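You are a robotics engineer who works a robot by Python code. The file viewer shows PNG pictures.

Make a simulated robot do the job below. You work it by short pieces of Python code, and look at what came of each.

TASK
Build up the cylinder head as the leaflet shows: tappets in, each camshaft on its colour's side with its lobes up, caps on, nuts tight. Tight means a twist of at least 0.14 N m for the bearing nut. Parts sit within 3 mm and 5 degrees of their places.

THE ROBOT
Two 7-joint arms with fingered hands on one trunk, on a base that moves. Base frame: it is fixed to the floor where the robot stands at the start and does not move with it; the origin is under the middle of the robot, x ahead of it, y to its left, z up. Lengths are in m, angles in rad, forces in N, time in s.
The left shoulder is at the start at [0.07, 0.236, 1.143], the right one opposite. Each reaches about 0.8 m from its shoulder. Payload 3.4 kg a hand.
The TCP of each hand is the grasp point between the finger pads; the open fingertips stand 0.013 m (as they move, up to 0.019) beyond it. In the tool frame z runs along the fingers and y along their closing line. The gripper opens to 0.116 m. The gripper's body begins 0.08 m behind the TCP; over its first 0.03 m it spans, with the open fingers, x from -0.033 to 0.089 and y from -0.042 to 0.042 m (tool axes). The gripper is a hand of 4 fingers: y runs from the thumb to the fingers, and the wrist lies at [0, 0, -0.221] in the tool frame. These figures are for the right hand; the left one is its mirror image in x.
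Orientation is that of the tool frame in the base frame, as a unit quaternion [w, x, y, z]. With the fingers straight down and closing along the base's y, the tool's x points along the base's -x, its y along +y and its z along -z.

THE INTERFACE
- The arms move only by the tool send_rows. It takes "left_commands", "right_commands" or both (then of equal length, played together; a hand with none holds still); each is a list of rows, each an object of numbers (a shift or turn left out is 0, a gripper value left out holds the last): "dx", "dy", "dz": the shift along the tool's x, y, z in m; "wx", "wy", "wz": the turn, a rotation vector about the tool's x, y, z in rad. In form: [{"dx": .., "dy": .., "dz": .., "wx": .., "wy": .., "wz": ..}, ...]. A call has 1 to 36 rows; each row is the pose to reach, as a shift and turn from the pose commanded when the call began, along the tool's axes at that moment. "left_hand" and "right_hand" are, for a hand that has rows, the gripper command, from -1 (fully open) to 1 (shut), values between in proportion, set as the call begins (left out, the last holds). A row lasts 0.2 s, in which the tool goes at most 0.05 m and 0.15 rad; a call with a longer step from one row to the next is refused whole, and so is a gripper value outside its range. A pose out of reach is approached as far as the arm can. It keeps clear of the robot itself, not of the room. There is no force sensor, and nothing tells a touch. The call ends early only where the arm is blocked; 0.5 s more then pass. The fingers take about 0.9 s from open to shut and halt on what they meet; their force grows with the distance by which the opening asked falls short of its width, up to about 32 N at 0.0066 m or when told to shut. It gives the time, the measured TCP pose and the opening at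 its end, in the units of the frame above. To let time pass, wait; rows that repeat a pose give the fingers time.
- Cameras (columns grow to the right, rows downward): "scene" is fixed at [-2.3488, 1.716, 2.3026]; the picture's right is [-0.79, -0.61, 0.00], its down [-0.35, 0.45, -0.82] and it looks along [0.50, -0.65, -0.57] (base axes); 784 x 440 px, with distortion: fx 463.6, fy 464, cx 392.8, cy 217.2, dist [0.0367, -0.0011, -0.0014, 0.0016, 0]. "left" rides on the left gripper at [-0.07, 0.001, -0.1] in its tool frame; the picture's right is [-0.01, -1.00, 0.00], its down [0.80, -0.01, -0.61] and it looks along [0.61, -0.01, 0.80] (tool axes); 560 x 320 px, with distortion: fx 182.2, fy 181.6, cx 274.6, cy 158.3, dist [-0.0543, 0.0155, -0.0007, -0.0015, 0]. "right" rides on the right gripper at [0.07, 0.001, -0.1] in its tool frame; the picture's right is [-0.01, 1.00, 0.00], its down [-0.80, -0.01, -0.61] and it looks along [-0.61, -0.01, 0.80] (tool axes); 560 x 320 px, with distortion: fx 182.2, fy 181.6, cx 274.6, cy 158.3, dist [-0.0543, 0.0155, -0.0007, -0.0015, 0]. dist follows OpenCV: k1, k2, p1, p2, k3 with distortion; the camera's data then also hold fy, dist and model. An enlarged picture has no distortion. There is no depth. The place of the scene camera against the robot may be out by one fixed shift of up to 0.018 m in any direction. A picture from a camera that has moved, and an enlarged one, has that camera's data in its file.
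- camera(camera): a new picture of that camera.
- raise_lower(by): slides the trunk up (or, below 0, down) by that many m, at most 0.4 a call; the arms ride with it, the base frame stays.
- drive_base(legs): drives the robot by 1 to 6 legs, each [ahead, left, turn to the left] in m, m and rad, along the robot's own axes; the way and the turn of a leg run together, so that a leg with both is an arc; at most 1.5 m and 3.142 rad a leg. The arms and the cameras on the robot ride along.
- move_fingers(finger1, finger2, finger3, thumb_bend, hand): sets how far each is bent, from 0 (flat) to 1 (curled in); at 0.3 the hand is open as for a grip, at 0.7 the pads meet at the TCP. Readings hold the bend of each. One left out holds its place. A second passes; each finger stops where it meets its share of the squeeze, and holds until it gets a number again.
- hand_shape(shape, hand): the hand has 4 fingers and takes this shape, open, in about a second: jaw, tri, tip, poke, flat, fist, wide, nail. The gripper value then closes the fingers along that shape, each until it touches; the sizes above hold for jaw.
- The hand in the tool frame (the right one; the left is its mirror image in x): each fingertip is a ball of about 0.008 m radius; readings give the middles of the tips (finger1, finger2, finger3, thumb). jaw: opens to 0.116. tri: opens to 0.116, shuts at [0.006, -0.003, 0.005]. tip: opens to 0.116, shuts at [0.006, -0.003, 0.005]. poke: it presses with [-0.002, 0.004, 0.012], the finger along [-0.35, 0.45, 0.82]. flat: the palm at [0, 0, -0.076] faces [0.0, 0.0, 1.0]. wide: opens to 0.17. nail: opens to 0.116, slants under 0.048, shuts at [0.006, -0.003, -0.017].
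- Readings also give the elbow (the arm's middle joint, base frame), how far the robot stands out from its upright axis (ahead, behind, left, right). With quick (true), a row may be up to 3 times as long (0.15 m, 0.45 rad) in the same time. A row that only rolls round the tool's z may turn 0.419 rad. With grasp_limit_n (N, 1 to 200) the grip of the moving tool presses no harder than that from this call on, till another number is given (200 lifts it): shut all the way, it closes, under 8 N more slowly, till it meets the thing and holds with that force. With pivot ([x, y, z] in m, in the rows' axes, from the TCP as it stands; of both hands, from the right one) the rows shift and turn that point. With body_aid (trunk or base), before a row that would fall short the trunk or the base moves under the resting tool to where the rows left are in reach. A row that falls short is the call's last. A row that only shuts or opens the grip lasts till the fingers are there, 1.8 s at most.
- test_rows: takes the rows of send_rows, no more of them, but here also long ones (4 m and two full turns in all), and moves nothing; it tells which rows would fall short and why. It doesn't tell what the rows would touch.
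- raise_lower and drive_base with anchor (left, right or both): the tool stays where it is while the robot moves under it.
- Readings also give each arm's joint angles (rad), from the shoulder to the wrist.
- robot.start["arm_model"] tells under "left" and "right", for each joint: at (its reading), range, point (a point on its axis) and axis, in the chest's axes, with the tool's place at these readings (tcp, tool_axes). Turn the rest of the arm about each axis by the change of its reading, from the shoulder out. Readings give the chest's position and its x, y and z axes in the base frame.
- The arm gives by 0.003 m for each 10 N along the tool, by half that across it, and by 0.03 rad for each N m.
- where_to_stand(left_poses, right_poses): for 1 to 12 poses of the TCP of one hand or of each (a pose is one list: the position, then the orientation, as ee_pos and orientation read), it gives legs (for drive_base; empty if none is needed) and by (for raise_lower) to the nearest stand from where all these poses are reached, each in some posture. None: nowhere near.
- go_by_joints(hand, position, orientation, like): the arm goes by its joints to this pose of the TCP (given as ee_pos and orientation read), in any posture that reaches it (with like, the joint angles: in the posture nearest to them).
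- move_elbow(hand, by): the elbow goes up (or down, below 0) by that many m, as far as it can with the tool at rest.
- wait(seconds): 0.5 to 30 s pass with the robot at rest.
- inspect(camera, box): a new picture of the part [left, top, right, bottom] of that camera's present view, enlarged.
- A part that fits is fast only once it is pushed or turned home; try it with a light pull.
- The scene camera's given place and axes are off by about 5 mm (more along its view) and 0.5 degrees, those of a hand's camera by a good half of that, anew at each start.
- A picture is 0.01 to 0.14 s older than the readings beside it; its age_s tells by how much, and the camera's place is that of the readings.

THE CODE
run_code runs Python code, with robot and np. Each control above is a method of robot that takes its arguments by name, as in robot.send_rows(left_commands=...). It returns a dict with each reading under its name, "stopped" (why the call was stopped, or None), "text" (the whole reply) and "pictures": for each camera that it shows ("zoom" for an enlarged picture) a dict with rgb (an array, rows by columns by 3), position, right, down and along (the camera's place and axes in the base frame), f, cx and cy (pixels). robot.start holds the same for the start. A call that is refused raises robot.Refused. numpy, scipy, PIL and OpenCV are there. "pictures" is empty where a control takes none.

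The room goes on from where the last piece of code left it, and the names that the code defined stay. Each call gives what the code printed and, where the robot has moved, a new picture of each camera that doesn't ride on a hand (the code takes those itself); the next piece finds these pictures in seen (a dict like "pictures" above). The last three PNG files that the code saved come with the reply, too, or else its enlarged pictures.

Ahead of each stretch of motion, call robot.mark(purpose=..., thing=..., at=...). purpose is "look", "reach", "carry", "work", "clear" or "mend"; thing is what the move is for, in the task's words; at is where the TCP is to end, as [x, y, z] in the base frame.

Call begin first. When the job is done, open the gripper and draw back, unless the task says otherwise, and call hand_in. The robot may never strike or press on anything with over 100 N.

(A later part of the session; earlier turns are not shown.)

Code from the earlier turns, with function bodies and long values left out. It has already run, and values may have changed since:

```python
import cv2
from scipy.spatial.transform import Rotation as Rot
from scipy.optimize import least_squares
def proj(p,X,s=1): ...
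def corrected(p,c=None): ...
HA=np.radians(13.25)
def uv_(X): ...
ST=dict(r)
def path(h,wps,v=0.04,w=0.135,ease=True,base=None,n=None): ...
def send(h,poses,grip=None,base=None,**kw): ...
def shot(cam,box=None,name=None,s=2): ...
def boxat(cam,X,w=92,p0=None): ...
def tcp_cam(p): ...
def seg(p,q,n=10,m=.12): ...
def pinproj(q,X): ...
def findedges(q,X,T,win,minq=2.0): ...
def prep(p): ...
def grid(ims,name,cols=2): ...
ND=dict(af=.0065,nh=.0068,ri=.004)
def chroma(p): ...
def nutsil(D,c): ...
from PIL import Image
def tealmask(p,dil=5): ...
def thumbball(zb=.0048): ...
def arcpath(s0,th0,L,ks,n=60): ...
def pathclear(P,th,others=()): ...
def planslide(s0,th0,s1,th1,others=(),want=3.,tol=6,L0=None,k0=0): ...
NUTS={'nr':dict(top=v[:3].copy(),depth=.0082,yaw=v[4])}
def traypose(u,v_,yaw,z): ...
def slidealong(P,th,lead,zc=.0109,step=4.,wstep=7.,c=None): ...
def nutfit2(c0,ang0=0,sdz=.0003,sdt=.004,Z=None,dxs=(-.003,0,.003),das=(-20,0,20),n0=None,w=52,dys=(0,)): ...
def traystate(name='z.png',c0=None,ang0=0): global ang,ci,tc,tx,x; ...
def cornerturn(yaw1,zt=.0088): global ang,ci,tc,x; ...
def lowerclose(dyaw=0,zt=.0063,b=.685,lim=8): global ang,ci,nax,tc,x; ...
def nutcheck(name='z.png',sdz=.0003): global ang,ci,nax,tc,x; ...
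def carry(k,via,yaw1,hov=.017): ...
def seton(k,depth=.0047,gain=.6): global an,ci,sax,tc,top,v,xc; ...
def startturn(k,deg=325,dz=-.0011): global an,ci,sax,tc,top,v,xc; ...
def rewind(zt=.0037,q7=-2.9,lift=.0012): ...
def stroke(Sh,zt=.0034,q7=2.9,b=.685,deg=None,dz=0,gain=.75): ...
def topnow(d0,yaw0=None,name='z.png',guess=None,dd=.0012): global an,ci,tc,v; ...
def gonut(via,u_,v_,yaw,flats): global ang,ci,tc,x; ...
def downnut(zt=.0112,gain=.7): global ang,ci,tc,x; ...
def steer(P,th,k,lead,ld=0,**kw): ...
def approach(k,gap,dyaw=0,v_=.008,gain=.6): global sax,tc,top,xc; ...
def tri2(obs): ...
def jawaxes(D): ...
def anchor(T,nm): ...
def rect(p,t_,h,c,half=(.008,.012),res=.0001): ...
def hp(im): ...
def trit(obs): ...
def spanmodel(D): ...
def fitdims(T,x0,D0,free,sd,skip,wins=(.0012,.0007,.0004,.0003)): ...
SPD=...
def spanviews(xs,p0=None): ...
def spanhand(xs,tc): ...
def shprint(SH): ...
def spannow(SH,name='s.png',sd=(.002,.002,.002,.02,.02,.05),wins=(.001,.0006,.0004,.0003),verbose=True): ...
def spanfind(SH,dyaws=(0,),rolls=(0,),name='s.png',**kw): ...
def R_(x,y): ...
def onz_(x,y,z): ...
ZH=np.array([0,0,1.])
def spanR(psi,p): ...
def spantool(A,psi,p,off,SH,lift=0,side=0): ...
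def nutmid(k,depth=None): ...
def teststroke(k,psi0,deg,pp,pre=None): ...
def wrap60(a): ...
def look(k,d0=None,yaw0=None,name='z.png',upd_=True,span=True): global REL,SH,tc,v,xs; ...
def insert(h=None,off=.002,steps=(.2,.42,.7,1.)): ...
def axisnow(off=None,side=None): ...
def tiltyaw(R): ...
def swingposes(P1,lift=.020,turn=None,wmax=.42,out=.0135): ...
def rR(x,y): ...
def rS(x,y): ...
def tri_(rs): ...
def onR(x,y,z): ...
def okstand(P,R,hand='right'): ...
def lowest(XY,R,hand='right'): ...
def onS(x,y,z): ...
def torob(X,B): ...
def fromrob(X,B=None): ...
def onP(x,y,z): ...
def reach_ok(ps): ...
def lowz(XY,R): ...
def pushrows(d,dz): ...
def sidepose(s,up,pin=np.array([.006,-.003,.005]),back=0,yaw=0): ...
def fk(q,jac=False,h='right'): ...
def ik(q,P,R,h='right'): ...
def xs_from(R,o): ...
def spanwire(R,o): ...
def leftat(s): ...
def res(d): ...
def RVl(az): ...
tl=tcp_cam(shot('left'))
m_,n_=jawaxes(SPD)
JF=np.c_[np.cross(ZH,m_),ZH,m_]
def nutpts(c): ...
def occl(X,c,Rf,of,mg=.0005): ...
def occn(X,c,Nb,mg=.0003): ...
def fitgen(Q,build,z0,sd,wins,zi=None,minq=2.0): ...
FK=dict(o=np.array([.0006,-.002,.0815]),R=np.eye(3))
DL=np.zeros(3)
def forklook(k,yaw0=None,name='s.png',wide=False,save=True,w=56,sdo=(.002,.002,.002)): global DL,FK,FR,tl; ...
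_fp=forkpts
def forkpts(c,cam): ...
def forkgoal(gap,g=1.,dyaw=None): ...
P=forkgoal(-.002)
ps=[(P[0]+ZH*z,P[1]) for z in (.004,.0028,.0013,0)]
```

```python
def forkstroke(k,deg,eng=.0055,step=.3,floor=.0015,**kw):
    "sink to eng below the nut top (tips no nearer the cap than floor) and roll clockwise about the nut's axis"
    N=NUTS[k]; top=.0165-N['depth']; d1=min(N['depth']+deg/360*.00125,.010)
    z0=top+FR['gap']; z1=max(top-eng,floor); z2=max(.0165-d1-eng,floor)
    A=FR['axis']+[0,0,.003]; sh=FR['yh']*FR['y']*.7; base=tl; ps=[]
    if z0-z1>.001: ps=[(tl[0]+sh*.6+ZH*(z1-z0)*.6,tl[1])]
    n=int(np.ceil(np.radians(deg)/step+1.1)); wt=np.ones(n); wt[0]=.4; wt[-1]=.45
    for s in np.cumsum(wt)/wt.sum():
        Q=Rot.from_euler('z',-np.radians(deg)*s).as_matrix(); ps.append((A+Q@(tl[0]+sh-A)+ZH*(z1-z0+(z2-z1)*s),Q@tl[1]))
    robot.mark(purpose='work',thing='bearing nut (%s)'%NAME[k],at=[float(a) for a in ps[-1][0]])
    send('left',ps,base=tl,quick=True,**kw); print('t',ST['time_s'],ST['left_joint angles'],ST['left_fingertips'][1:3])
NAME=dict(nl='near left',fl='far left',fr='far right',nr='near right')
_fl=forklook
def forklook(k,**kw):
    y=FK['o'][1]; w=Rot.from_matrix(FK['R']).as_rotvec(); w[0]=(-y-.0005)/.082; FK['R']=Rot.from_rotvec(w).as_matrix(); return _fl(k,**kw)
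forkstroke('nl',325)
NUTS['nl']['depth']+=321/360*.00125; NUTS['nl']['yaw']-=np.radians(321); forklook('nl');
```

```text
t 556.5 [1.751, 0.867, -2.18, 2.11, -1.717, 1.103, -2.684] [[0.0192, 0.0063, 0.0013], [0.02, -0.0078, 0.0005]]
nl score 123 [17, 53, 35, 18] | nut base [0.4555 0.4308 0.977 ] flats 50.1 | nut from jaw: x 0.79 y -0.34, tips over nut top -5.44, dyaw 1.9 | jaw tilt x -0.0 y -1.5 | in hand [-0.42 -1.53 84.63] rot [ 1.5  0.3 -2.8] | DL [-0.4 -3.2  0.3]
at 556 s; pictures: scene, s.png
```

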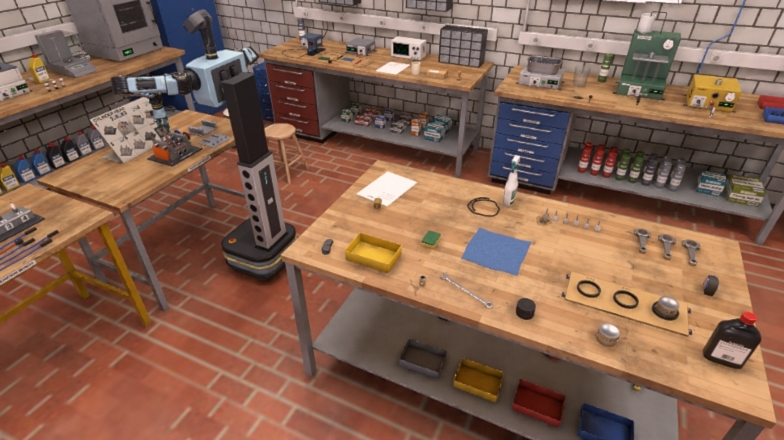

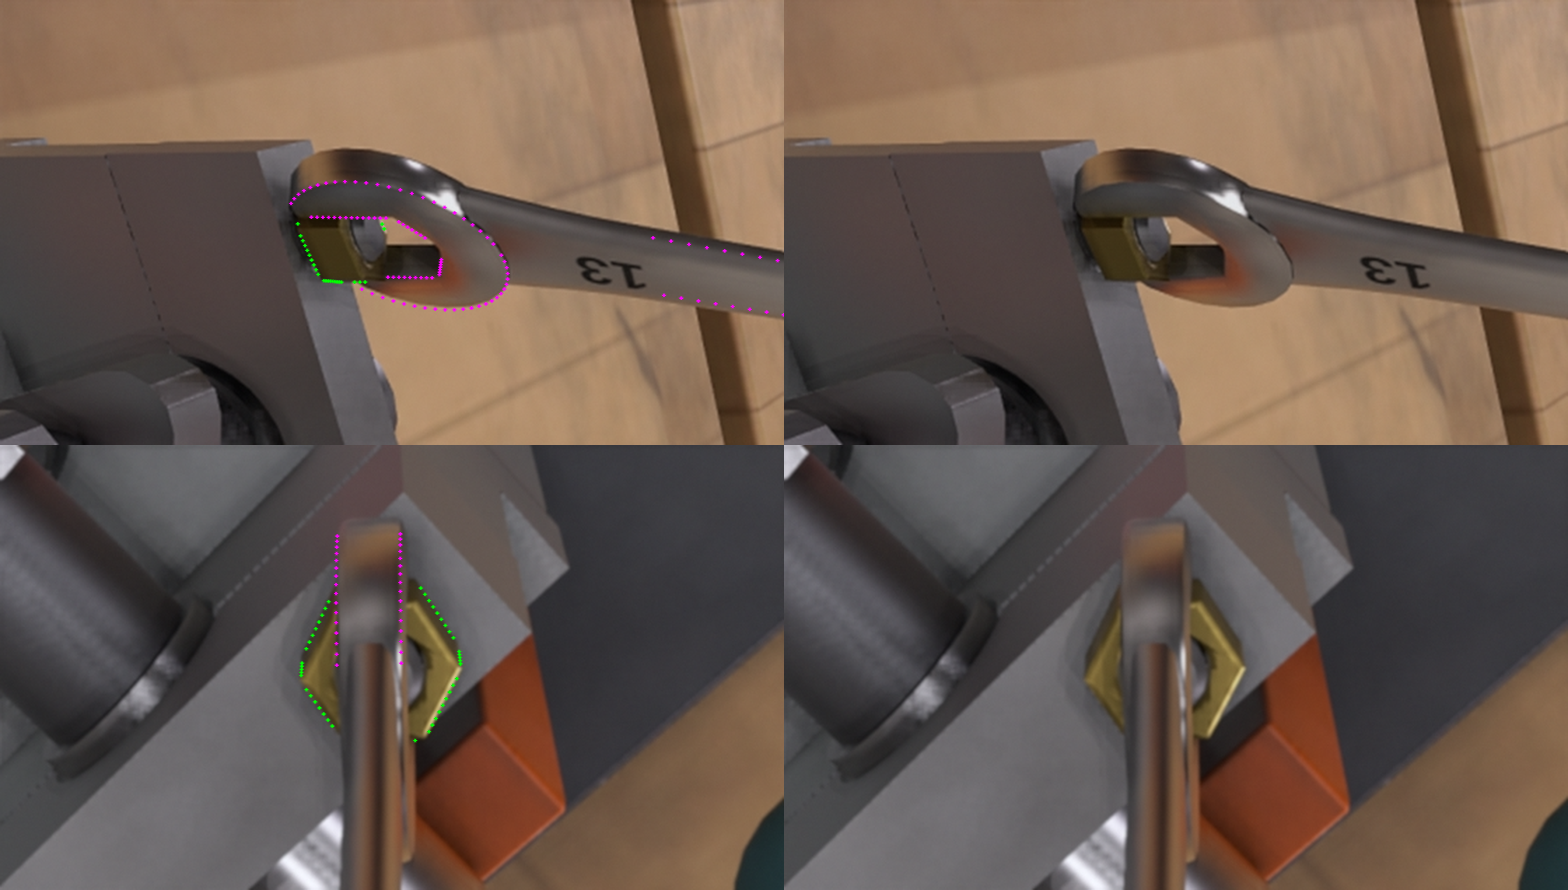

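```python
def forkrewind(k,deg,hover=.0025,step=.42,tw=1.0):
    "lift the jaw off the nut, roll anticlockwise by about deg (to the nearest flats), hover"
    N=NUTS[k]; top=.0165-N['depth']; z0=top+FR['gap']; zs=max(top+.003,.0115); A=FR['axis']; tip=FR['o']+FR['Rf']@[0,0,.006]
    a=np.radians(deg+FR['dyaw']+tw); ps=[(tl[0]+ZH*(zs-z0)*s,Rot.from_euler('z',np.radians(r)).as_matrix()@tl[1]) for s,r in ((.3,2),(.8,2.5))]
    n=int(np.ceil(abs(a)/step+1.5)); wt=np.ones(n); wt[0]=.25; wt[-1]=.3; c=FR['yh']*FR['y']; S=np.cumsum(wt)/wt.sum()
    for s in S:
        Q=Rot.from_euler('z',a*s).as_matrix(); ps.append((tip+c*s+Q@(tl[0]-tip)+ZH*(zs-z0),Q@tl[1]))
    ps.append((ps[-1][0]+ZH*(top+hover-zs),ps[-1][1]))
    robot.mark(purpose='work',thing='bearing nut (%s)'%NAME[k],at=[float(a) for a in ps[-1][0]])
    send('left',ps,base=tl,quick=True); print('t',ST['time_s'],ST['left_joint angles'],ST['left_fingertips'][1:3])
forkrewind('nl',300); forklook('nl');
```

```text
t 560.4 [1.55, 0.937, -1.927, 2.128, -1.785, 1.269, 2.58] [[0.0192, 0.0063, 0.0013], [0.02, -0.0078, 0.0005]]
nl score 178 [45, 74, 42, 18] | nut base [0.4556 0.4318 0.9766] flats 49.6 | nut from jaw: x -0.88 y 0.11, tips over nut top 1.92, dyaw -0.4 | jaw tilt x 1.3 y -2.0 | in hand [ 0.46 -1.82 84.53] rot [ 1.7  1.6 -2. ] | DL [-0.5 -4.4  1.9]
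at 560 s; pictures: scene, s.png
```

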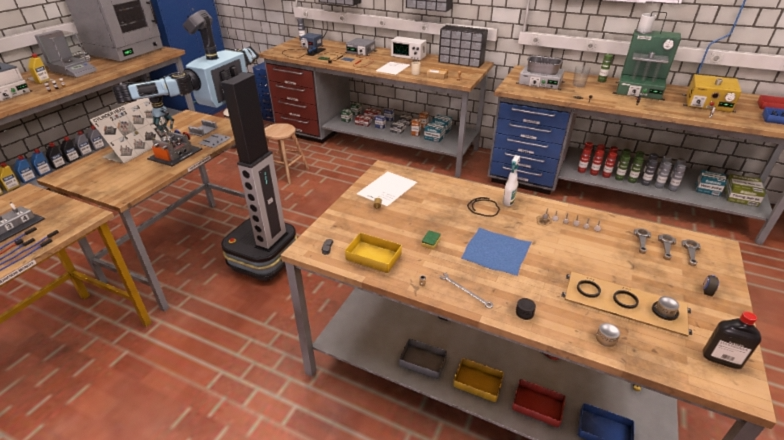

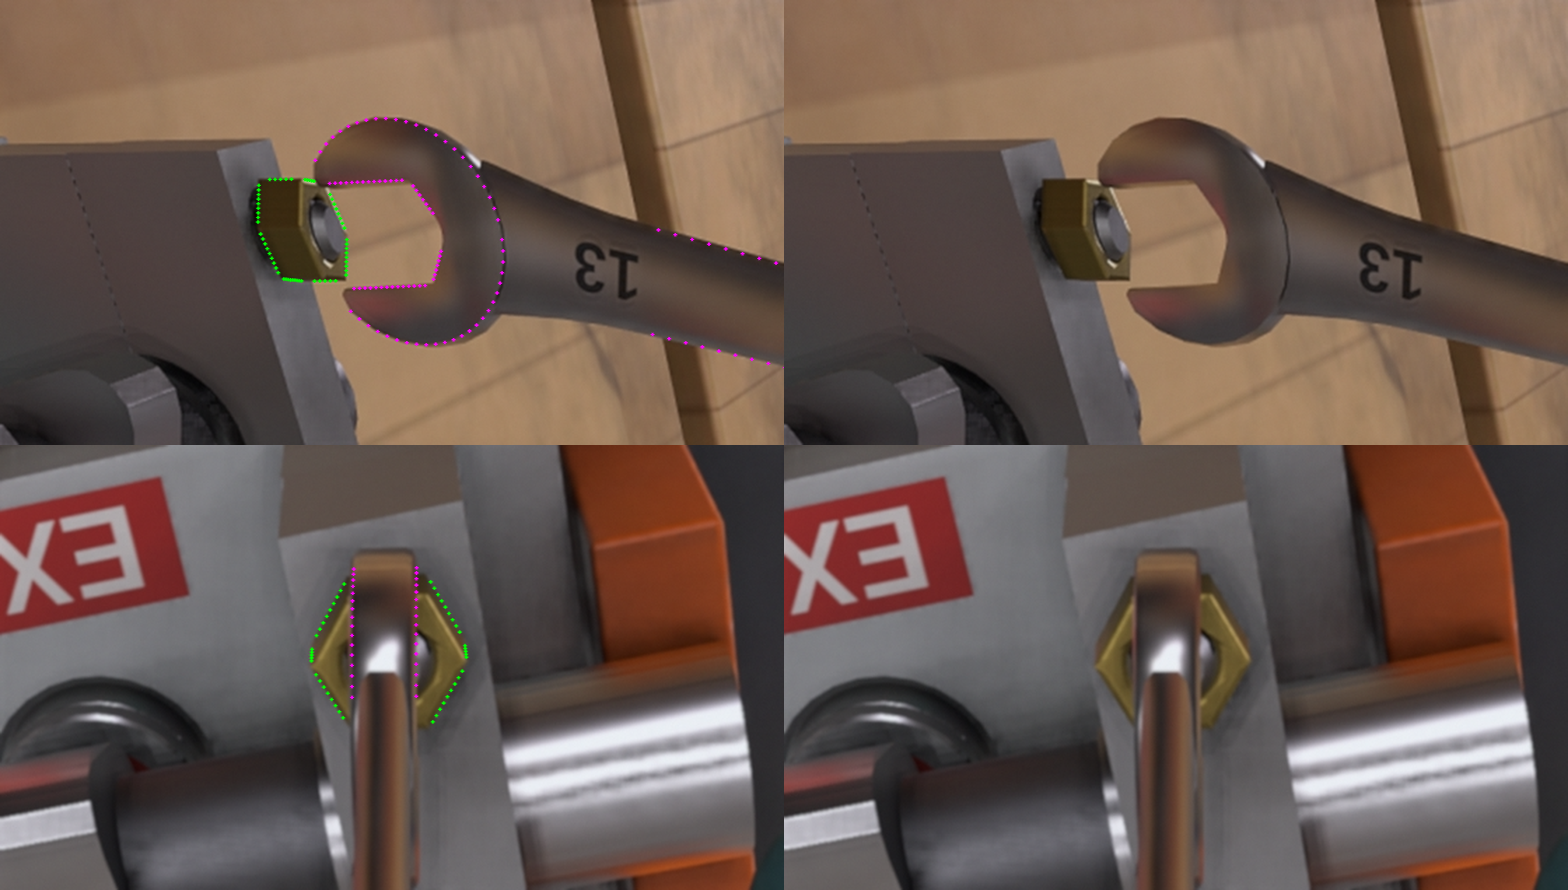

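```python
def forkin(k,to=-.0022,g=1.):
    P=forkgoal(to,g); h=FR['gap']-to; ps=[(P[0]+ZH*(h-.0005),P[1]),(P[0]+ZH*(.0007-to),P[1]),(P[0]+ZH*(-to*.45),P[1]),P]
    robot.mark(purpose='work',thing='bearing nut (%s)'%NAME[k],at=[float(a) for a in P[0]])
    send('left',ps,base=tl); print('t',ST['time_s'],ST['left_fingertips'][1:3]); return forklook(k)
forkin('nl');
```

```text
t 561.4 [[0.0192, 0.0063, 0.0013], [0.02, -0.0078, 0.0005]]
nl score 171 [44, 72, 42, 14] | nut base [0.4555 0.432  0.9764] flats 49.9 | nut from jaw: x 0.61 y 0.38, tips over nut top 0.96, dyaw 1.0 | jaw tilt x 1.0 y -2.9 | in hand [-0.41 -2.49 83.4 ] rot [ 2.5  1.2 -1.1] | DL [ 0.2 -3.9  2.2]
at 561 s; pictures: scene, s.png
```

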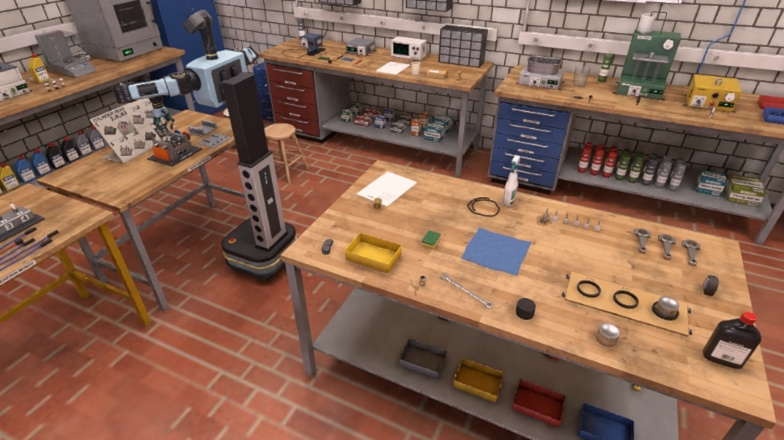

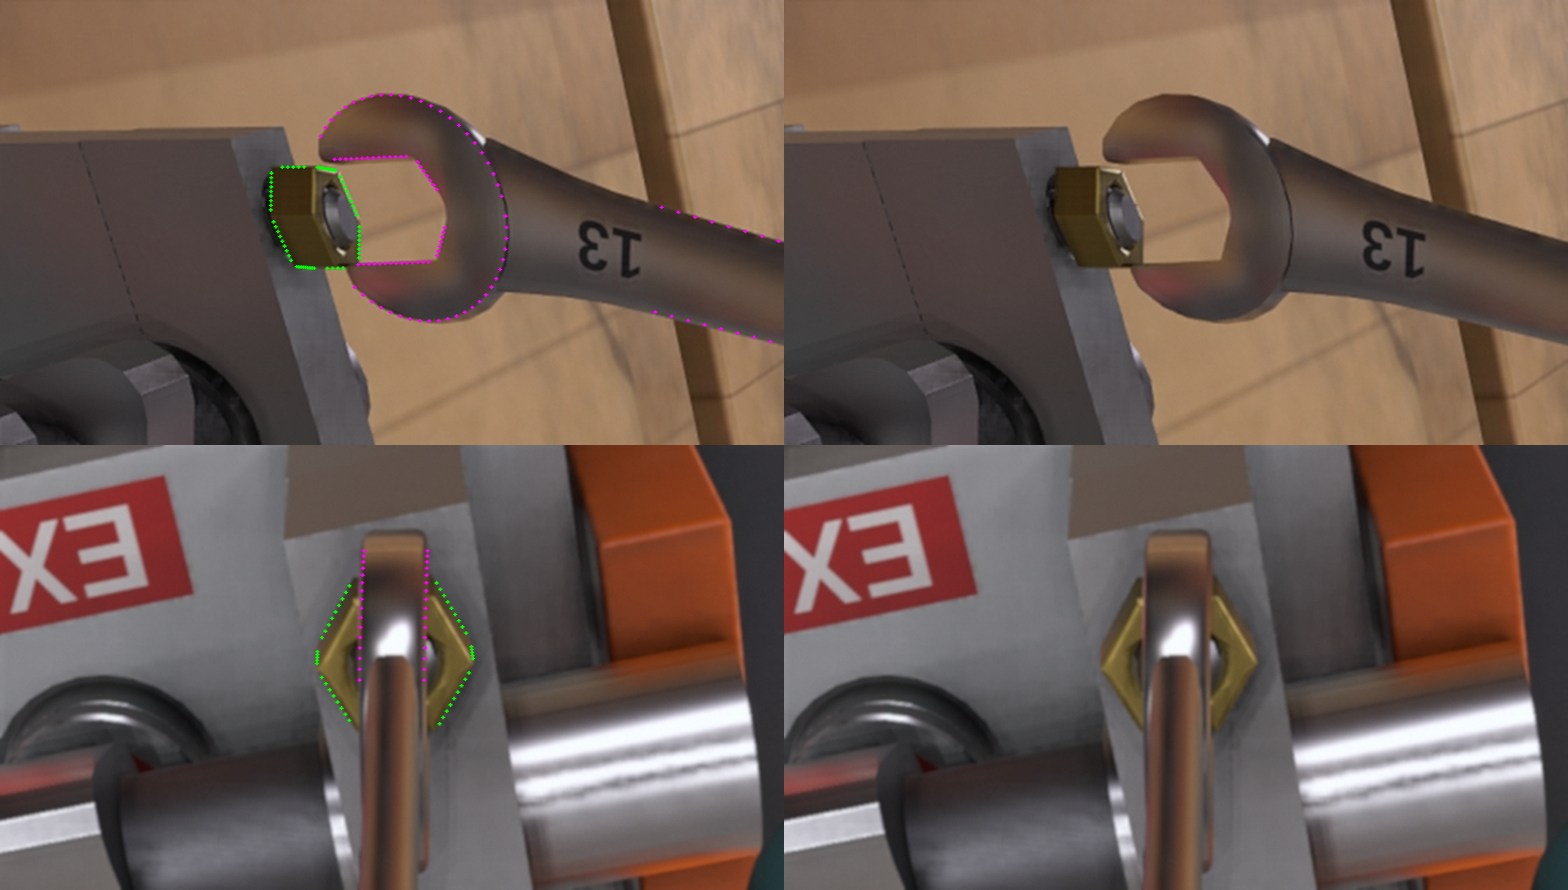

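```python
send('left',[(tl[0]+ZH*.0018+FR['xh']*.0002,tl[1]),(tl[0]+ZH*.003+FR['xh']*.0004,tl[1])],base=tl); t0=tl; forklook('nl'); print(ST['time_s'],(tl[0]-t0[0])*1000)
```

```text
nl score 178 [43, 75, 41, 19] | nut base [0.4557 0.4325 0.9763] flats 49.5 | nut from jaw: x -0.68 y 0.72, tips over nut top 1.33, dyaw -0.1 | jaw tilt x 1.6 y -1.9 | in hand [ 0.36 -1.81 84.03] rot [ 1.6  1.8 -1.9] | DL [ 0.8 -4.4  1.9]
562.1 [1.0673 1.1978 0.5742]
at 562 s; pictures: scene, s.png
```

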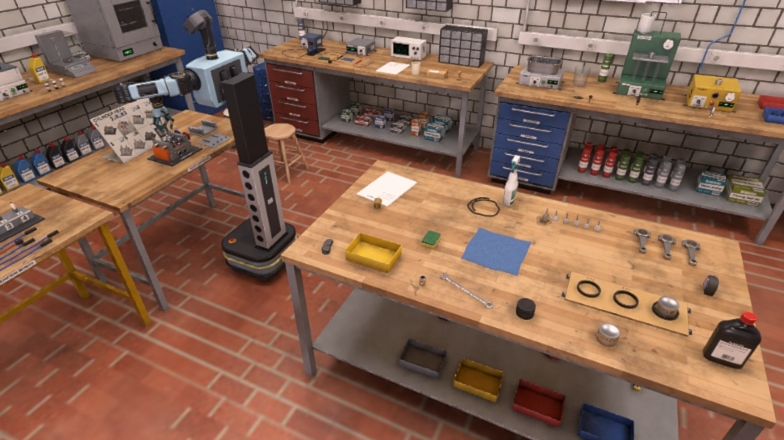

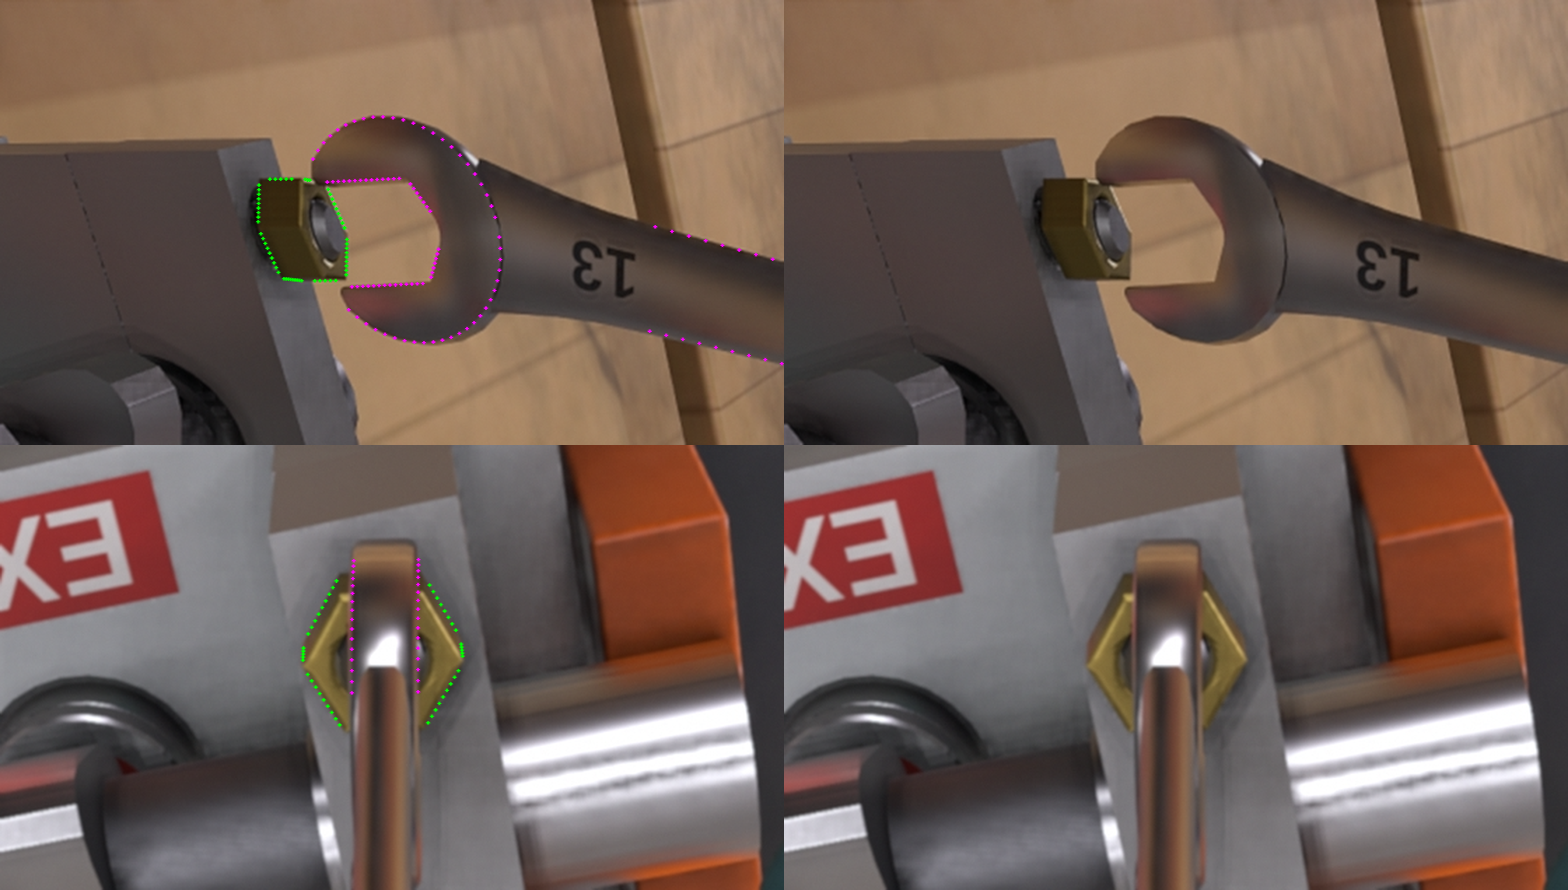

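```python
def forkdown(k,dx=0,dy=0,to=-.0022,dyaw=0):
    tip=FR['o']+FR['Rf']@[0,0,.006]; Q=Rot.from_euler('z',np.radians(dyaw)).as_matrix(); P=tip+Q@(tl[0]-tip)+FR['xh']*dx+FR['yh']*dy; g=FR['gap']
    zs=[a for a in (g-.0008,(g-.0008+.001)/2 if g>.004 else None,min(.0006,g-.0014),to*.4,to) if a is not None]; ps=[(P+ZH*(z-g),Q@tl[1]) for z in zs]
    robot.mark(purpose='work',thing='bearing nut (%s)'%NAME[k],at=[float(a) for a in ps[-1][0]])
    send('left',ps,base=tl); print('t',ST['time_s'],ST['left_fingertips'][1:3]); return forklook(k)
forkdown('nl',0,.0007);
```

```text
t 563.2 [[0.0192, 0.0063, 0.0013], [0.02, -0.0078, 0.0005]]
nl score 175 [45, 71, 40, 19] | nut base [0.4557 0.4334 0.9759] flats 49.6 | nut from jaw: x -0.77 y -0.10, tips over nut top 1.25, dyaw 0.3 | jaw tilt x 1.2 y -2.2 | in hand [-0.47 -2.91 83.15] rot [ 1.8  1.2 -1.6] | DL [-0.  -4.5  2.5]
at 563 s; pictures: scene, s.png
```

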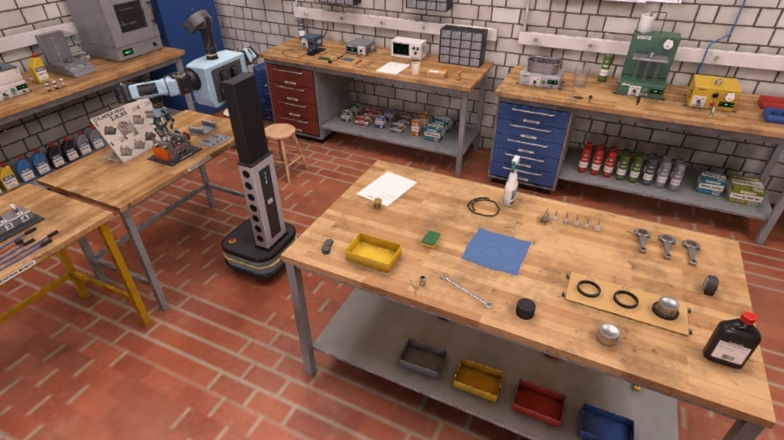

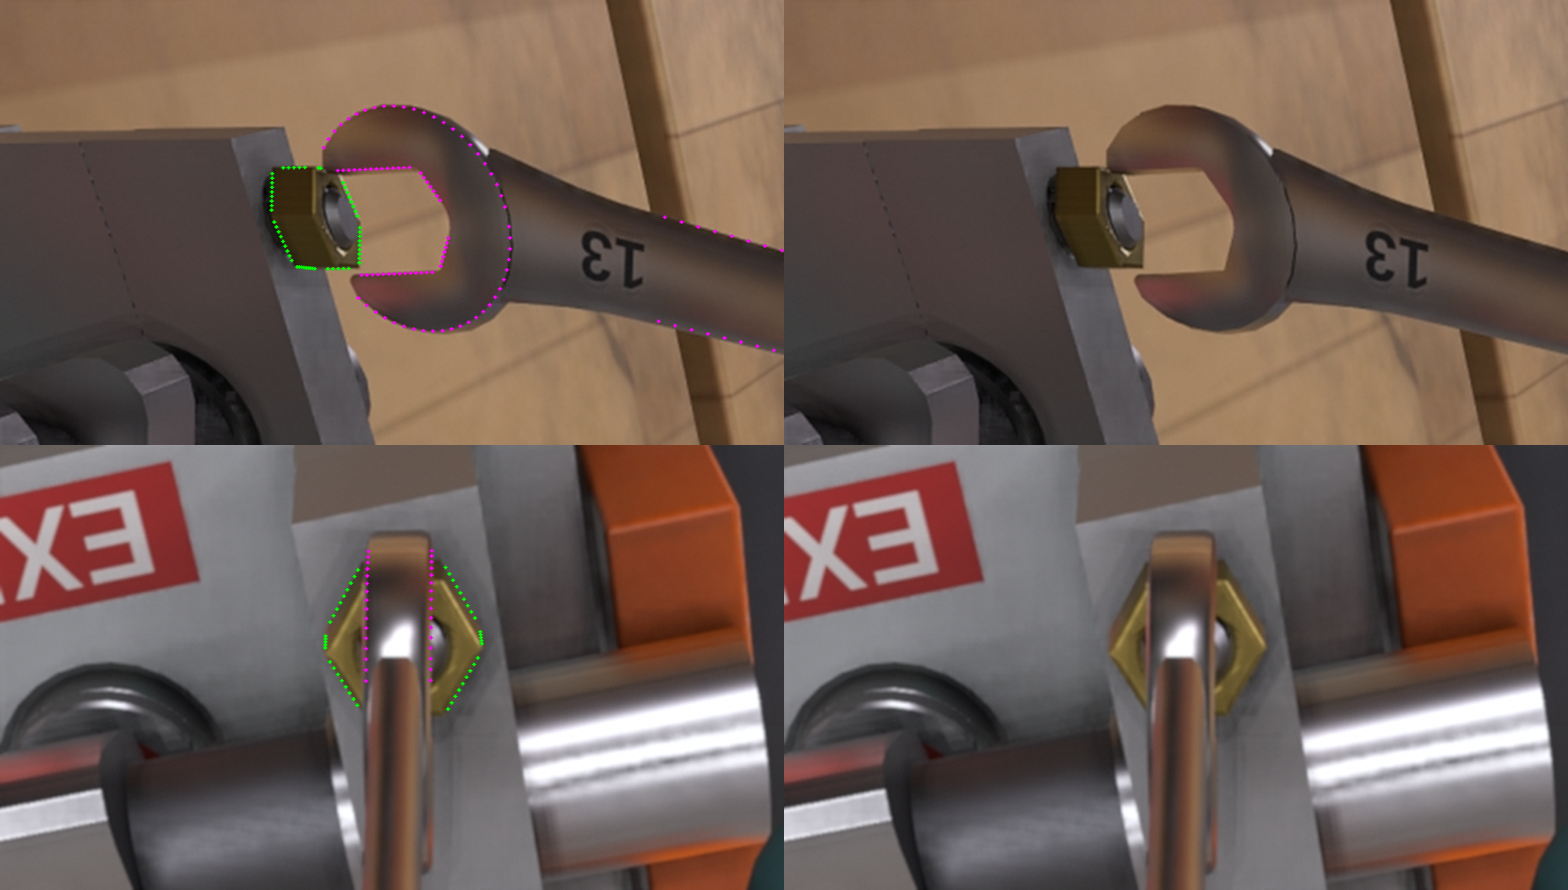

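```python
send('left',[(tl[0]+FR['xh']*d+ZH*.0003,tl[1]) for d in (-.0006,-.0012,-.0018)],base=tl); forklook('nl'); print(ST['time_s'])
```

```text
nl score 183 [45, 80, 41, 17] | nut base [0.4558 0.4331 0.976 ] flats 49.7 | nut from jaw: x -0.66 y -0.07, tips over nut top 1.35, dyaw 0.4 | jaw tilt x 1.6 y -2.9 | in hand [ 0.05 -3.45 82.88] rot [ 2.5  1.6 -1.4] | DL [-0.5 -4.2  2.6]
563.9
at 564 s; pictures: scene, s.png
```

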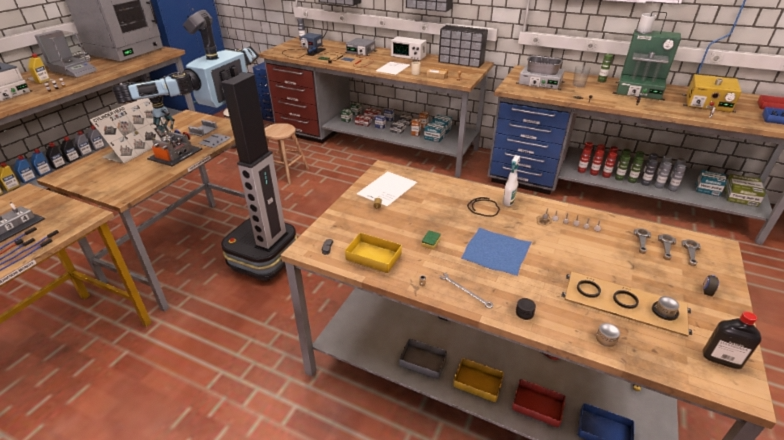

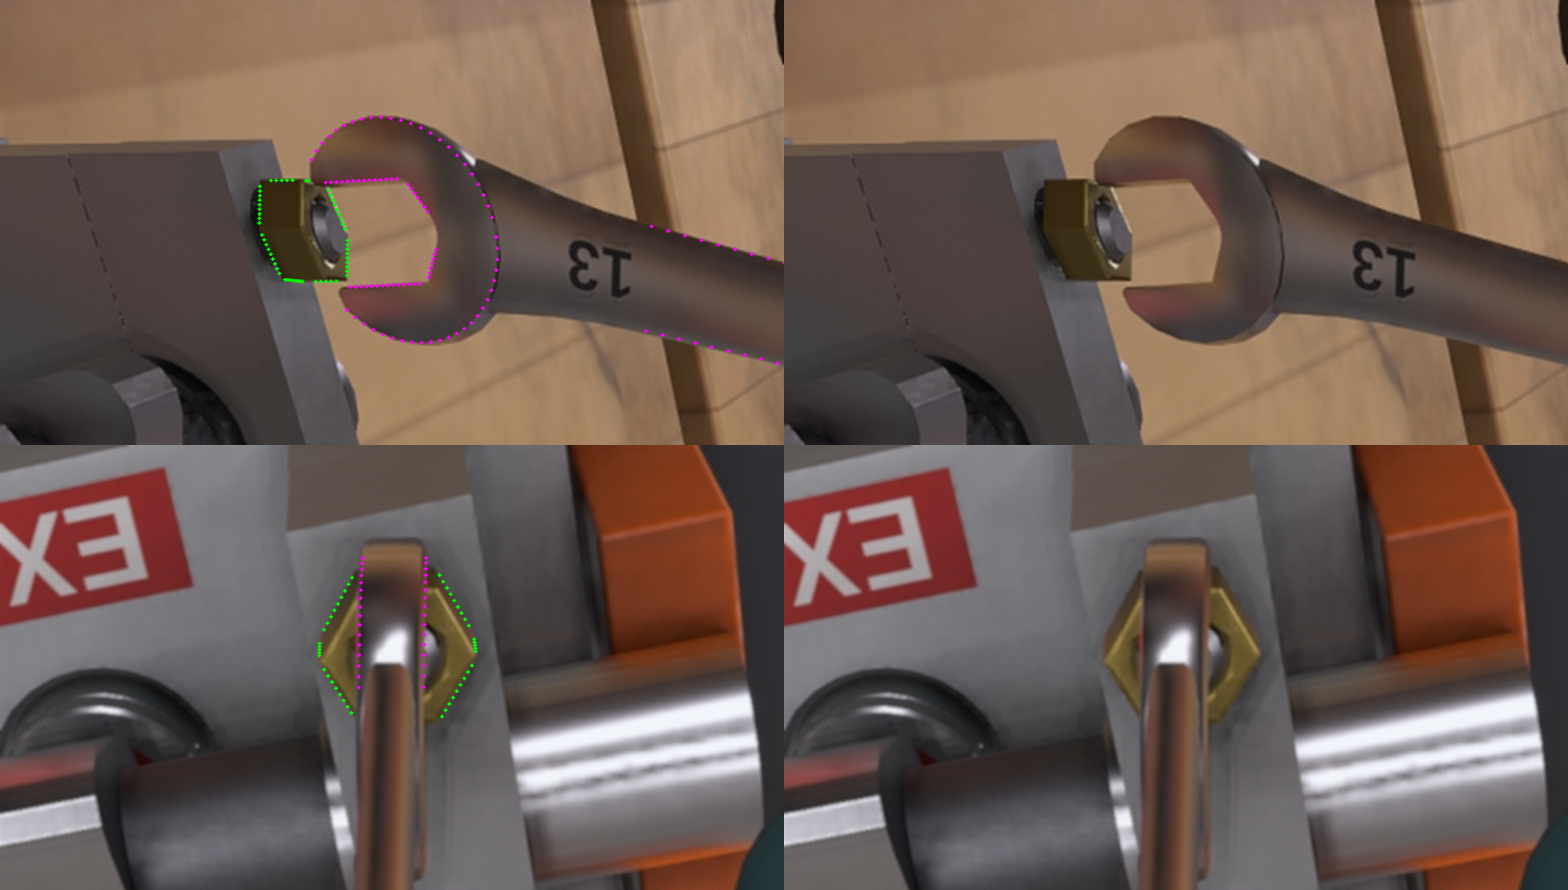

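```python
send('left',[(tl[0]+FR['xh']*d+ZH*z,tl[1]) for d,z in ((-.0005,.0002),(-.001,.0004),(-.0015,.0005))],base=tl); forklook('nl'); print(ST['time_s'])
```

```text
nl score 177 [44, 78, 40, 17] | nut base [0.4556 0.4333 0.9755] flats 49.8 | nut from jaw: x -0.53 y 0.08, tips over nut top 1.37, dyaw 0.3 | jaw tilt x 2.5 y -2.8 | in hand [ 1.32 -3.06 83.03] rot [ 2.5  2.4 -1.7] | DL [-0.1 -4.6  4.5]
564.6
at 565 s; pictures: scene, s.png
```

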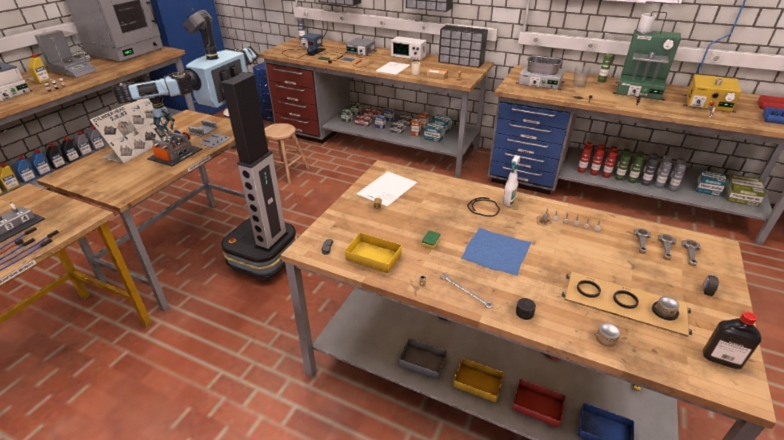

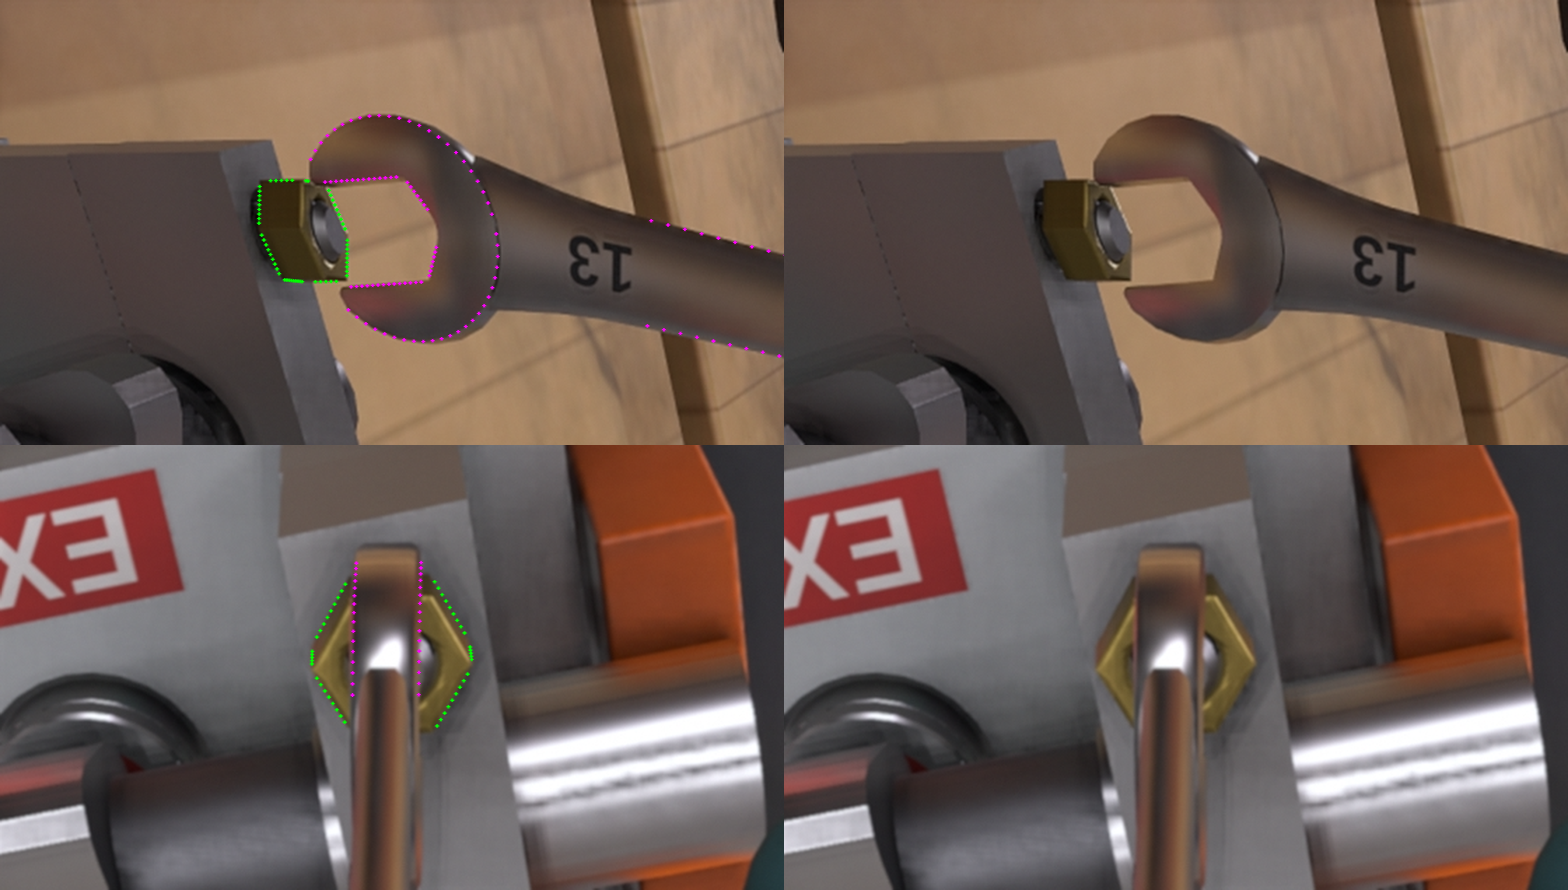

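```python
LC_=np.array([-.0067,0,.01095]); UC_=np.array([.0067,0,.01095])
def corners():
    T=FR['axis']+[0,0,.0065]; nx=Rot.from_euler('z',np.radians(FR['dyaw'])).as_matrix()@FR['xh']; out=[]
    for c in (LC_,UC_): d=FR['o']+FR['Rf']@c-T; out.append((d@nx,d@np.cross(nx,ZH),d[2]))
    (a,ay,az),(b,by,bz)=np.array(out)*1e3; print('   low prong: %.2f outside its flat, height %.2f | high prong: %.2f outside, height %.2f | y %.2f'%(-a-6.48,az,b-6.48,bz,(ay+by)/2)); return np.array(out)
def forkpose(gam,cx,cz,turn=0,y=0,pitch=None):
    "tool pose: jaw tipped by gam in its plane, low prong's corner cx outside its flat and cz over the nut top, at the flats 'turn' deg anticlockwise"
    T=FR['axis']+[0,0,.0065]; nx=Rot.from_euler('z',np.radians(FR['dyaw']+turn)).as_matrix()@FR['xh']; ny=np.cross(nx,ZH); Rh=tl[1].T@FR['Rf']; oh=tl[1].T@(FR['o']-tl[0])
    w=Rot.from_matrix(Rh).as_rotvec(); Rf=np.c_[nx,ny,-ZH]@Rot.from_rotvec([w[0] if pitch is None else pitch,0,0]).as_matrix()@Rot.from_rotvec([0,np.radians(gam),0]).as_matrix()
    of=T+nx*(-.00648-cx)+ny*y+ZH*cz-Rf@LC_; Rt=Rf@Rh.T; return of-Rt@oh,Rt
corners()
P=forkpose(8,.0006,.003); ps=[(tl[0]+ZH*.002,tl[1])]; ps+=path('left',[P],base=(tl[0]+ZH*.003,tl[1]),v=.005,w=.05)
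robot.mark(purpose='work',thing='bearing nut (near left)',at=[float(a) for a in P[0]])
send('left',ps,base=tl); forklook('nl'); corners(); print(ST['time_s'],len(ps))
```

```text
low prong: -0.53 outside its flat, height -0.17 | high prong: 0.96 outside, height 0.42 | y -0.33
nl score 186 [41, 82, 39, 25] | nut base [0.4563 0.4322 0.9757] flats 49.8 | nut from jaw: x 5.22 y -0.80, tips over nut top 2.65, dyaw 0.3 | jaw tilt x 6.7 y -1.5 | in hand [-0.39 -1.8  82.66] rot [ 1.6  1.6 -1.9] | DL [-1.4 -5.   4.8]
   low prong: 4.81 outside its flat, height 0.62 | high prong: -4.46 outside, height 2.19 | y 0.65
566.1 5
at 566 s; pictures: scene, s.png
```

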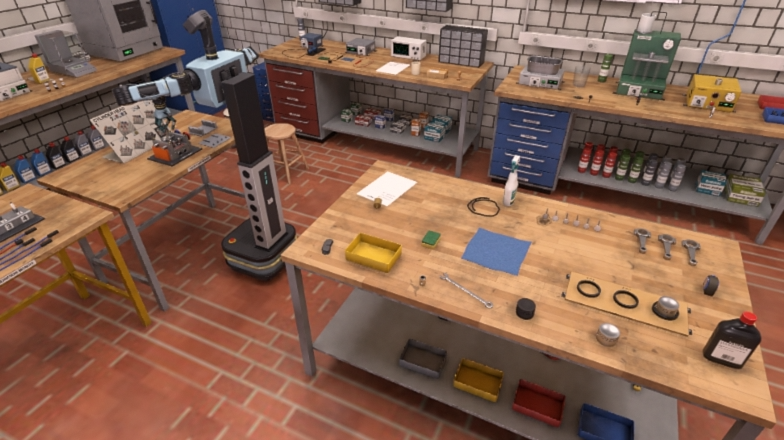

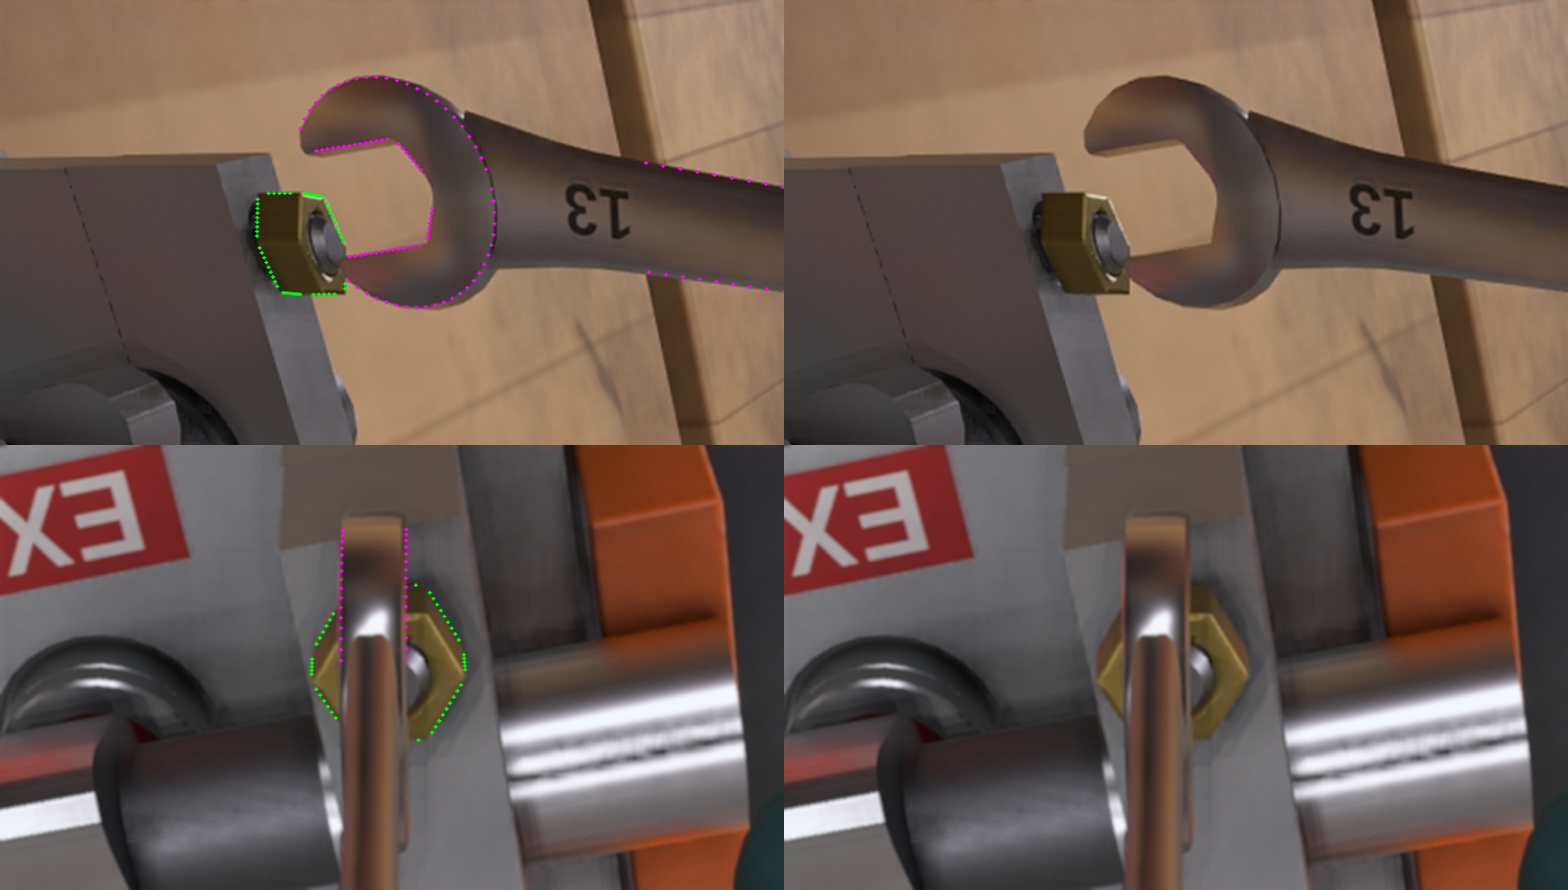

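```python
def forkenter(k,pre=(),g0=None,end=-.0035,push=.001,g1=1.5):
    g0=np.degrees(FR['Rf'][:,2]@FR['xh']) if g0 is None else g0; h=-.0133*np.sin(np.radians(g0))/2
    W=list(pre)+[(g0,.0001,h),(g0,-push,h),(g0-1,-push,h-.0012),((g0+g1)/2-.5,-push*.8,(h+end)/2-.0006),(g1,-push*.5,end)]; ps=[forkpose(*w) for w in W]
    robot.mark(purpose='work',thing='bearing nut (%s)'%NAME[k],at=[float(a) for a in ps[-1][0]])
    send('left',ps,base=tl); print('t',ST['time_s']); forklook(k); corners()
forkenter('nl',pre=[(7,.0025,.0007),(7.3,.0014,.0001),(7.5,.0012,-.0008)],g0=7.5)
```

```text
t 568.2
nl score 165 [36, 74, 39, 16] | nut base [0.4562 0.432  0.9759] flats 49.8 | nut from jaw: x 0.07 y -0.53, tips over nut top -2.23, dyaw 0.6 | jaw tilt x 0.9 y -1.8 | in hand [-1.46 -1.73 83.22] rot [ 1.8  0.7 -1.4] | DL [-1.1 -3.3  3.6]
   low prong: 0.22 outside its flat, height -3.58 | high prong: 0.22 outside, height -3.38 | y 0.37
at 568 s; pictures: scene, s.png
```

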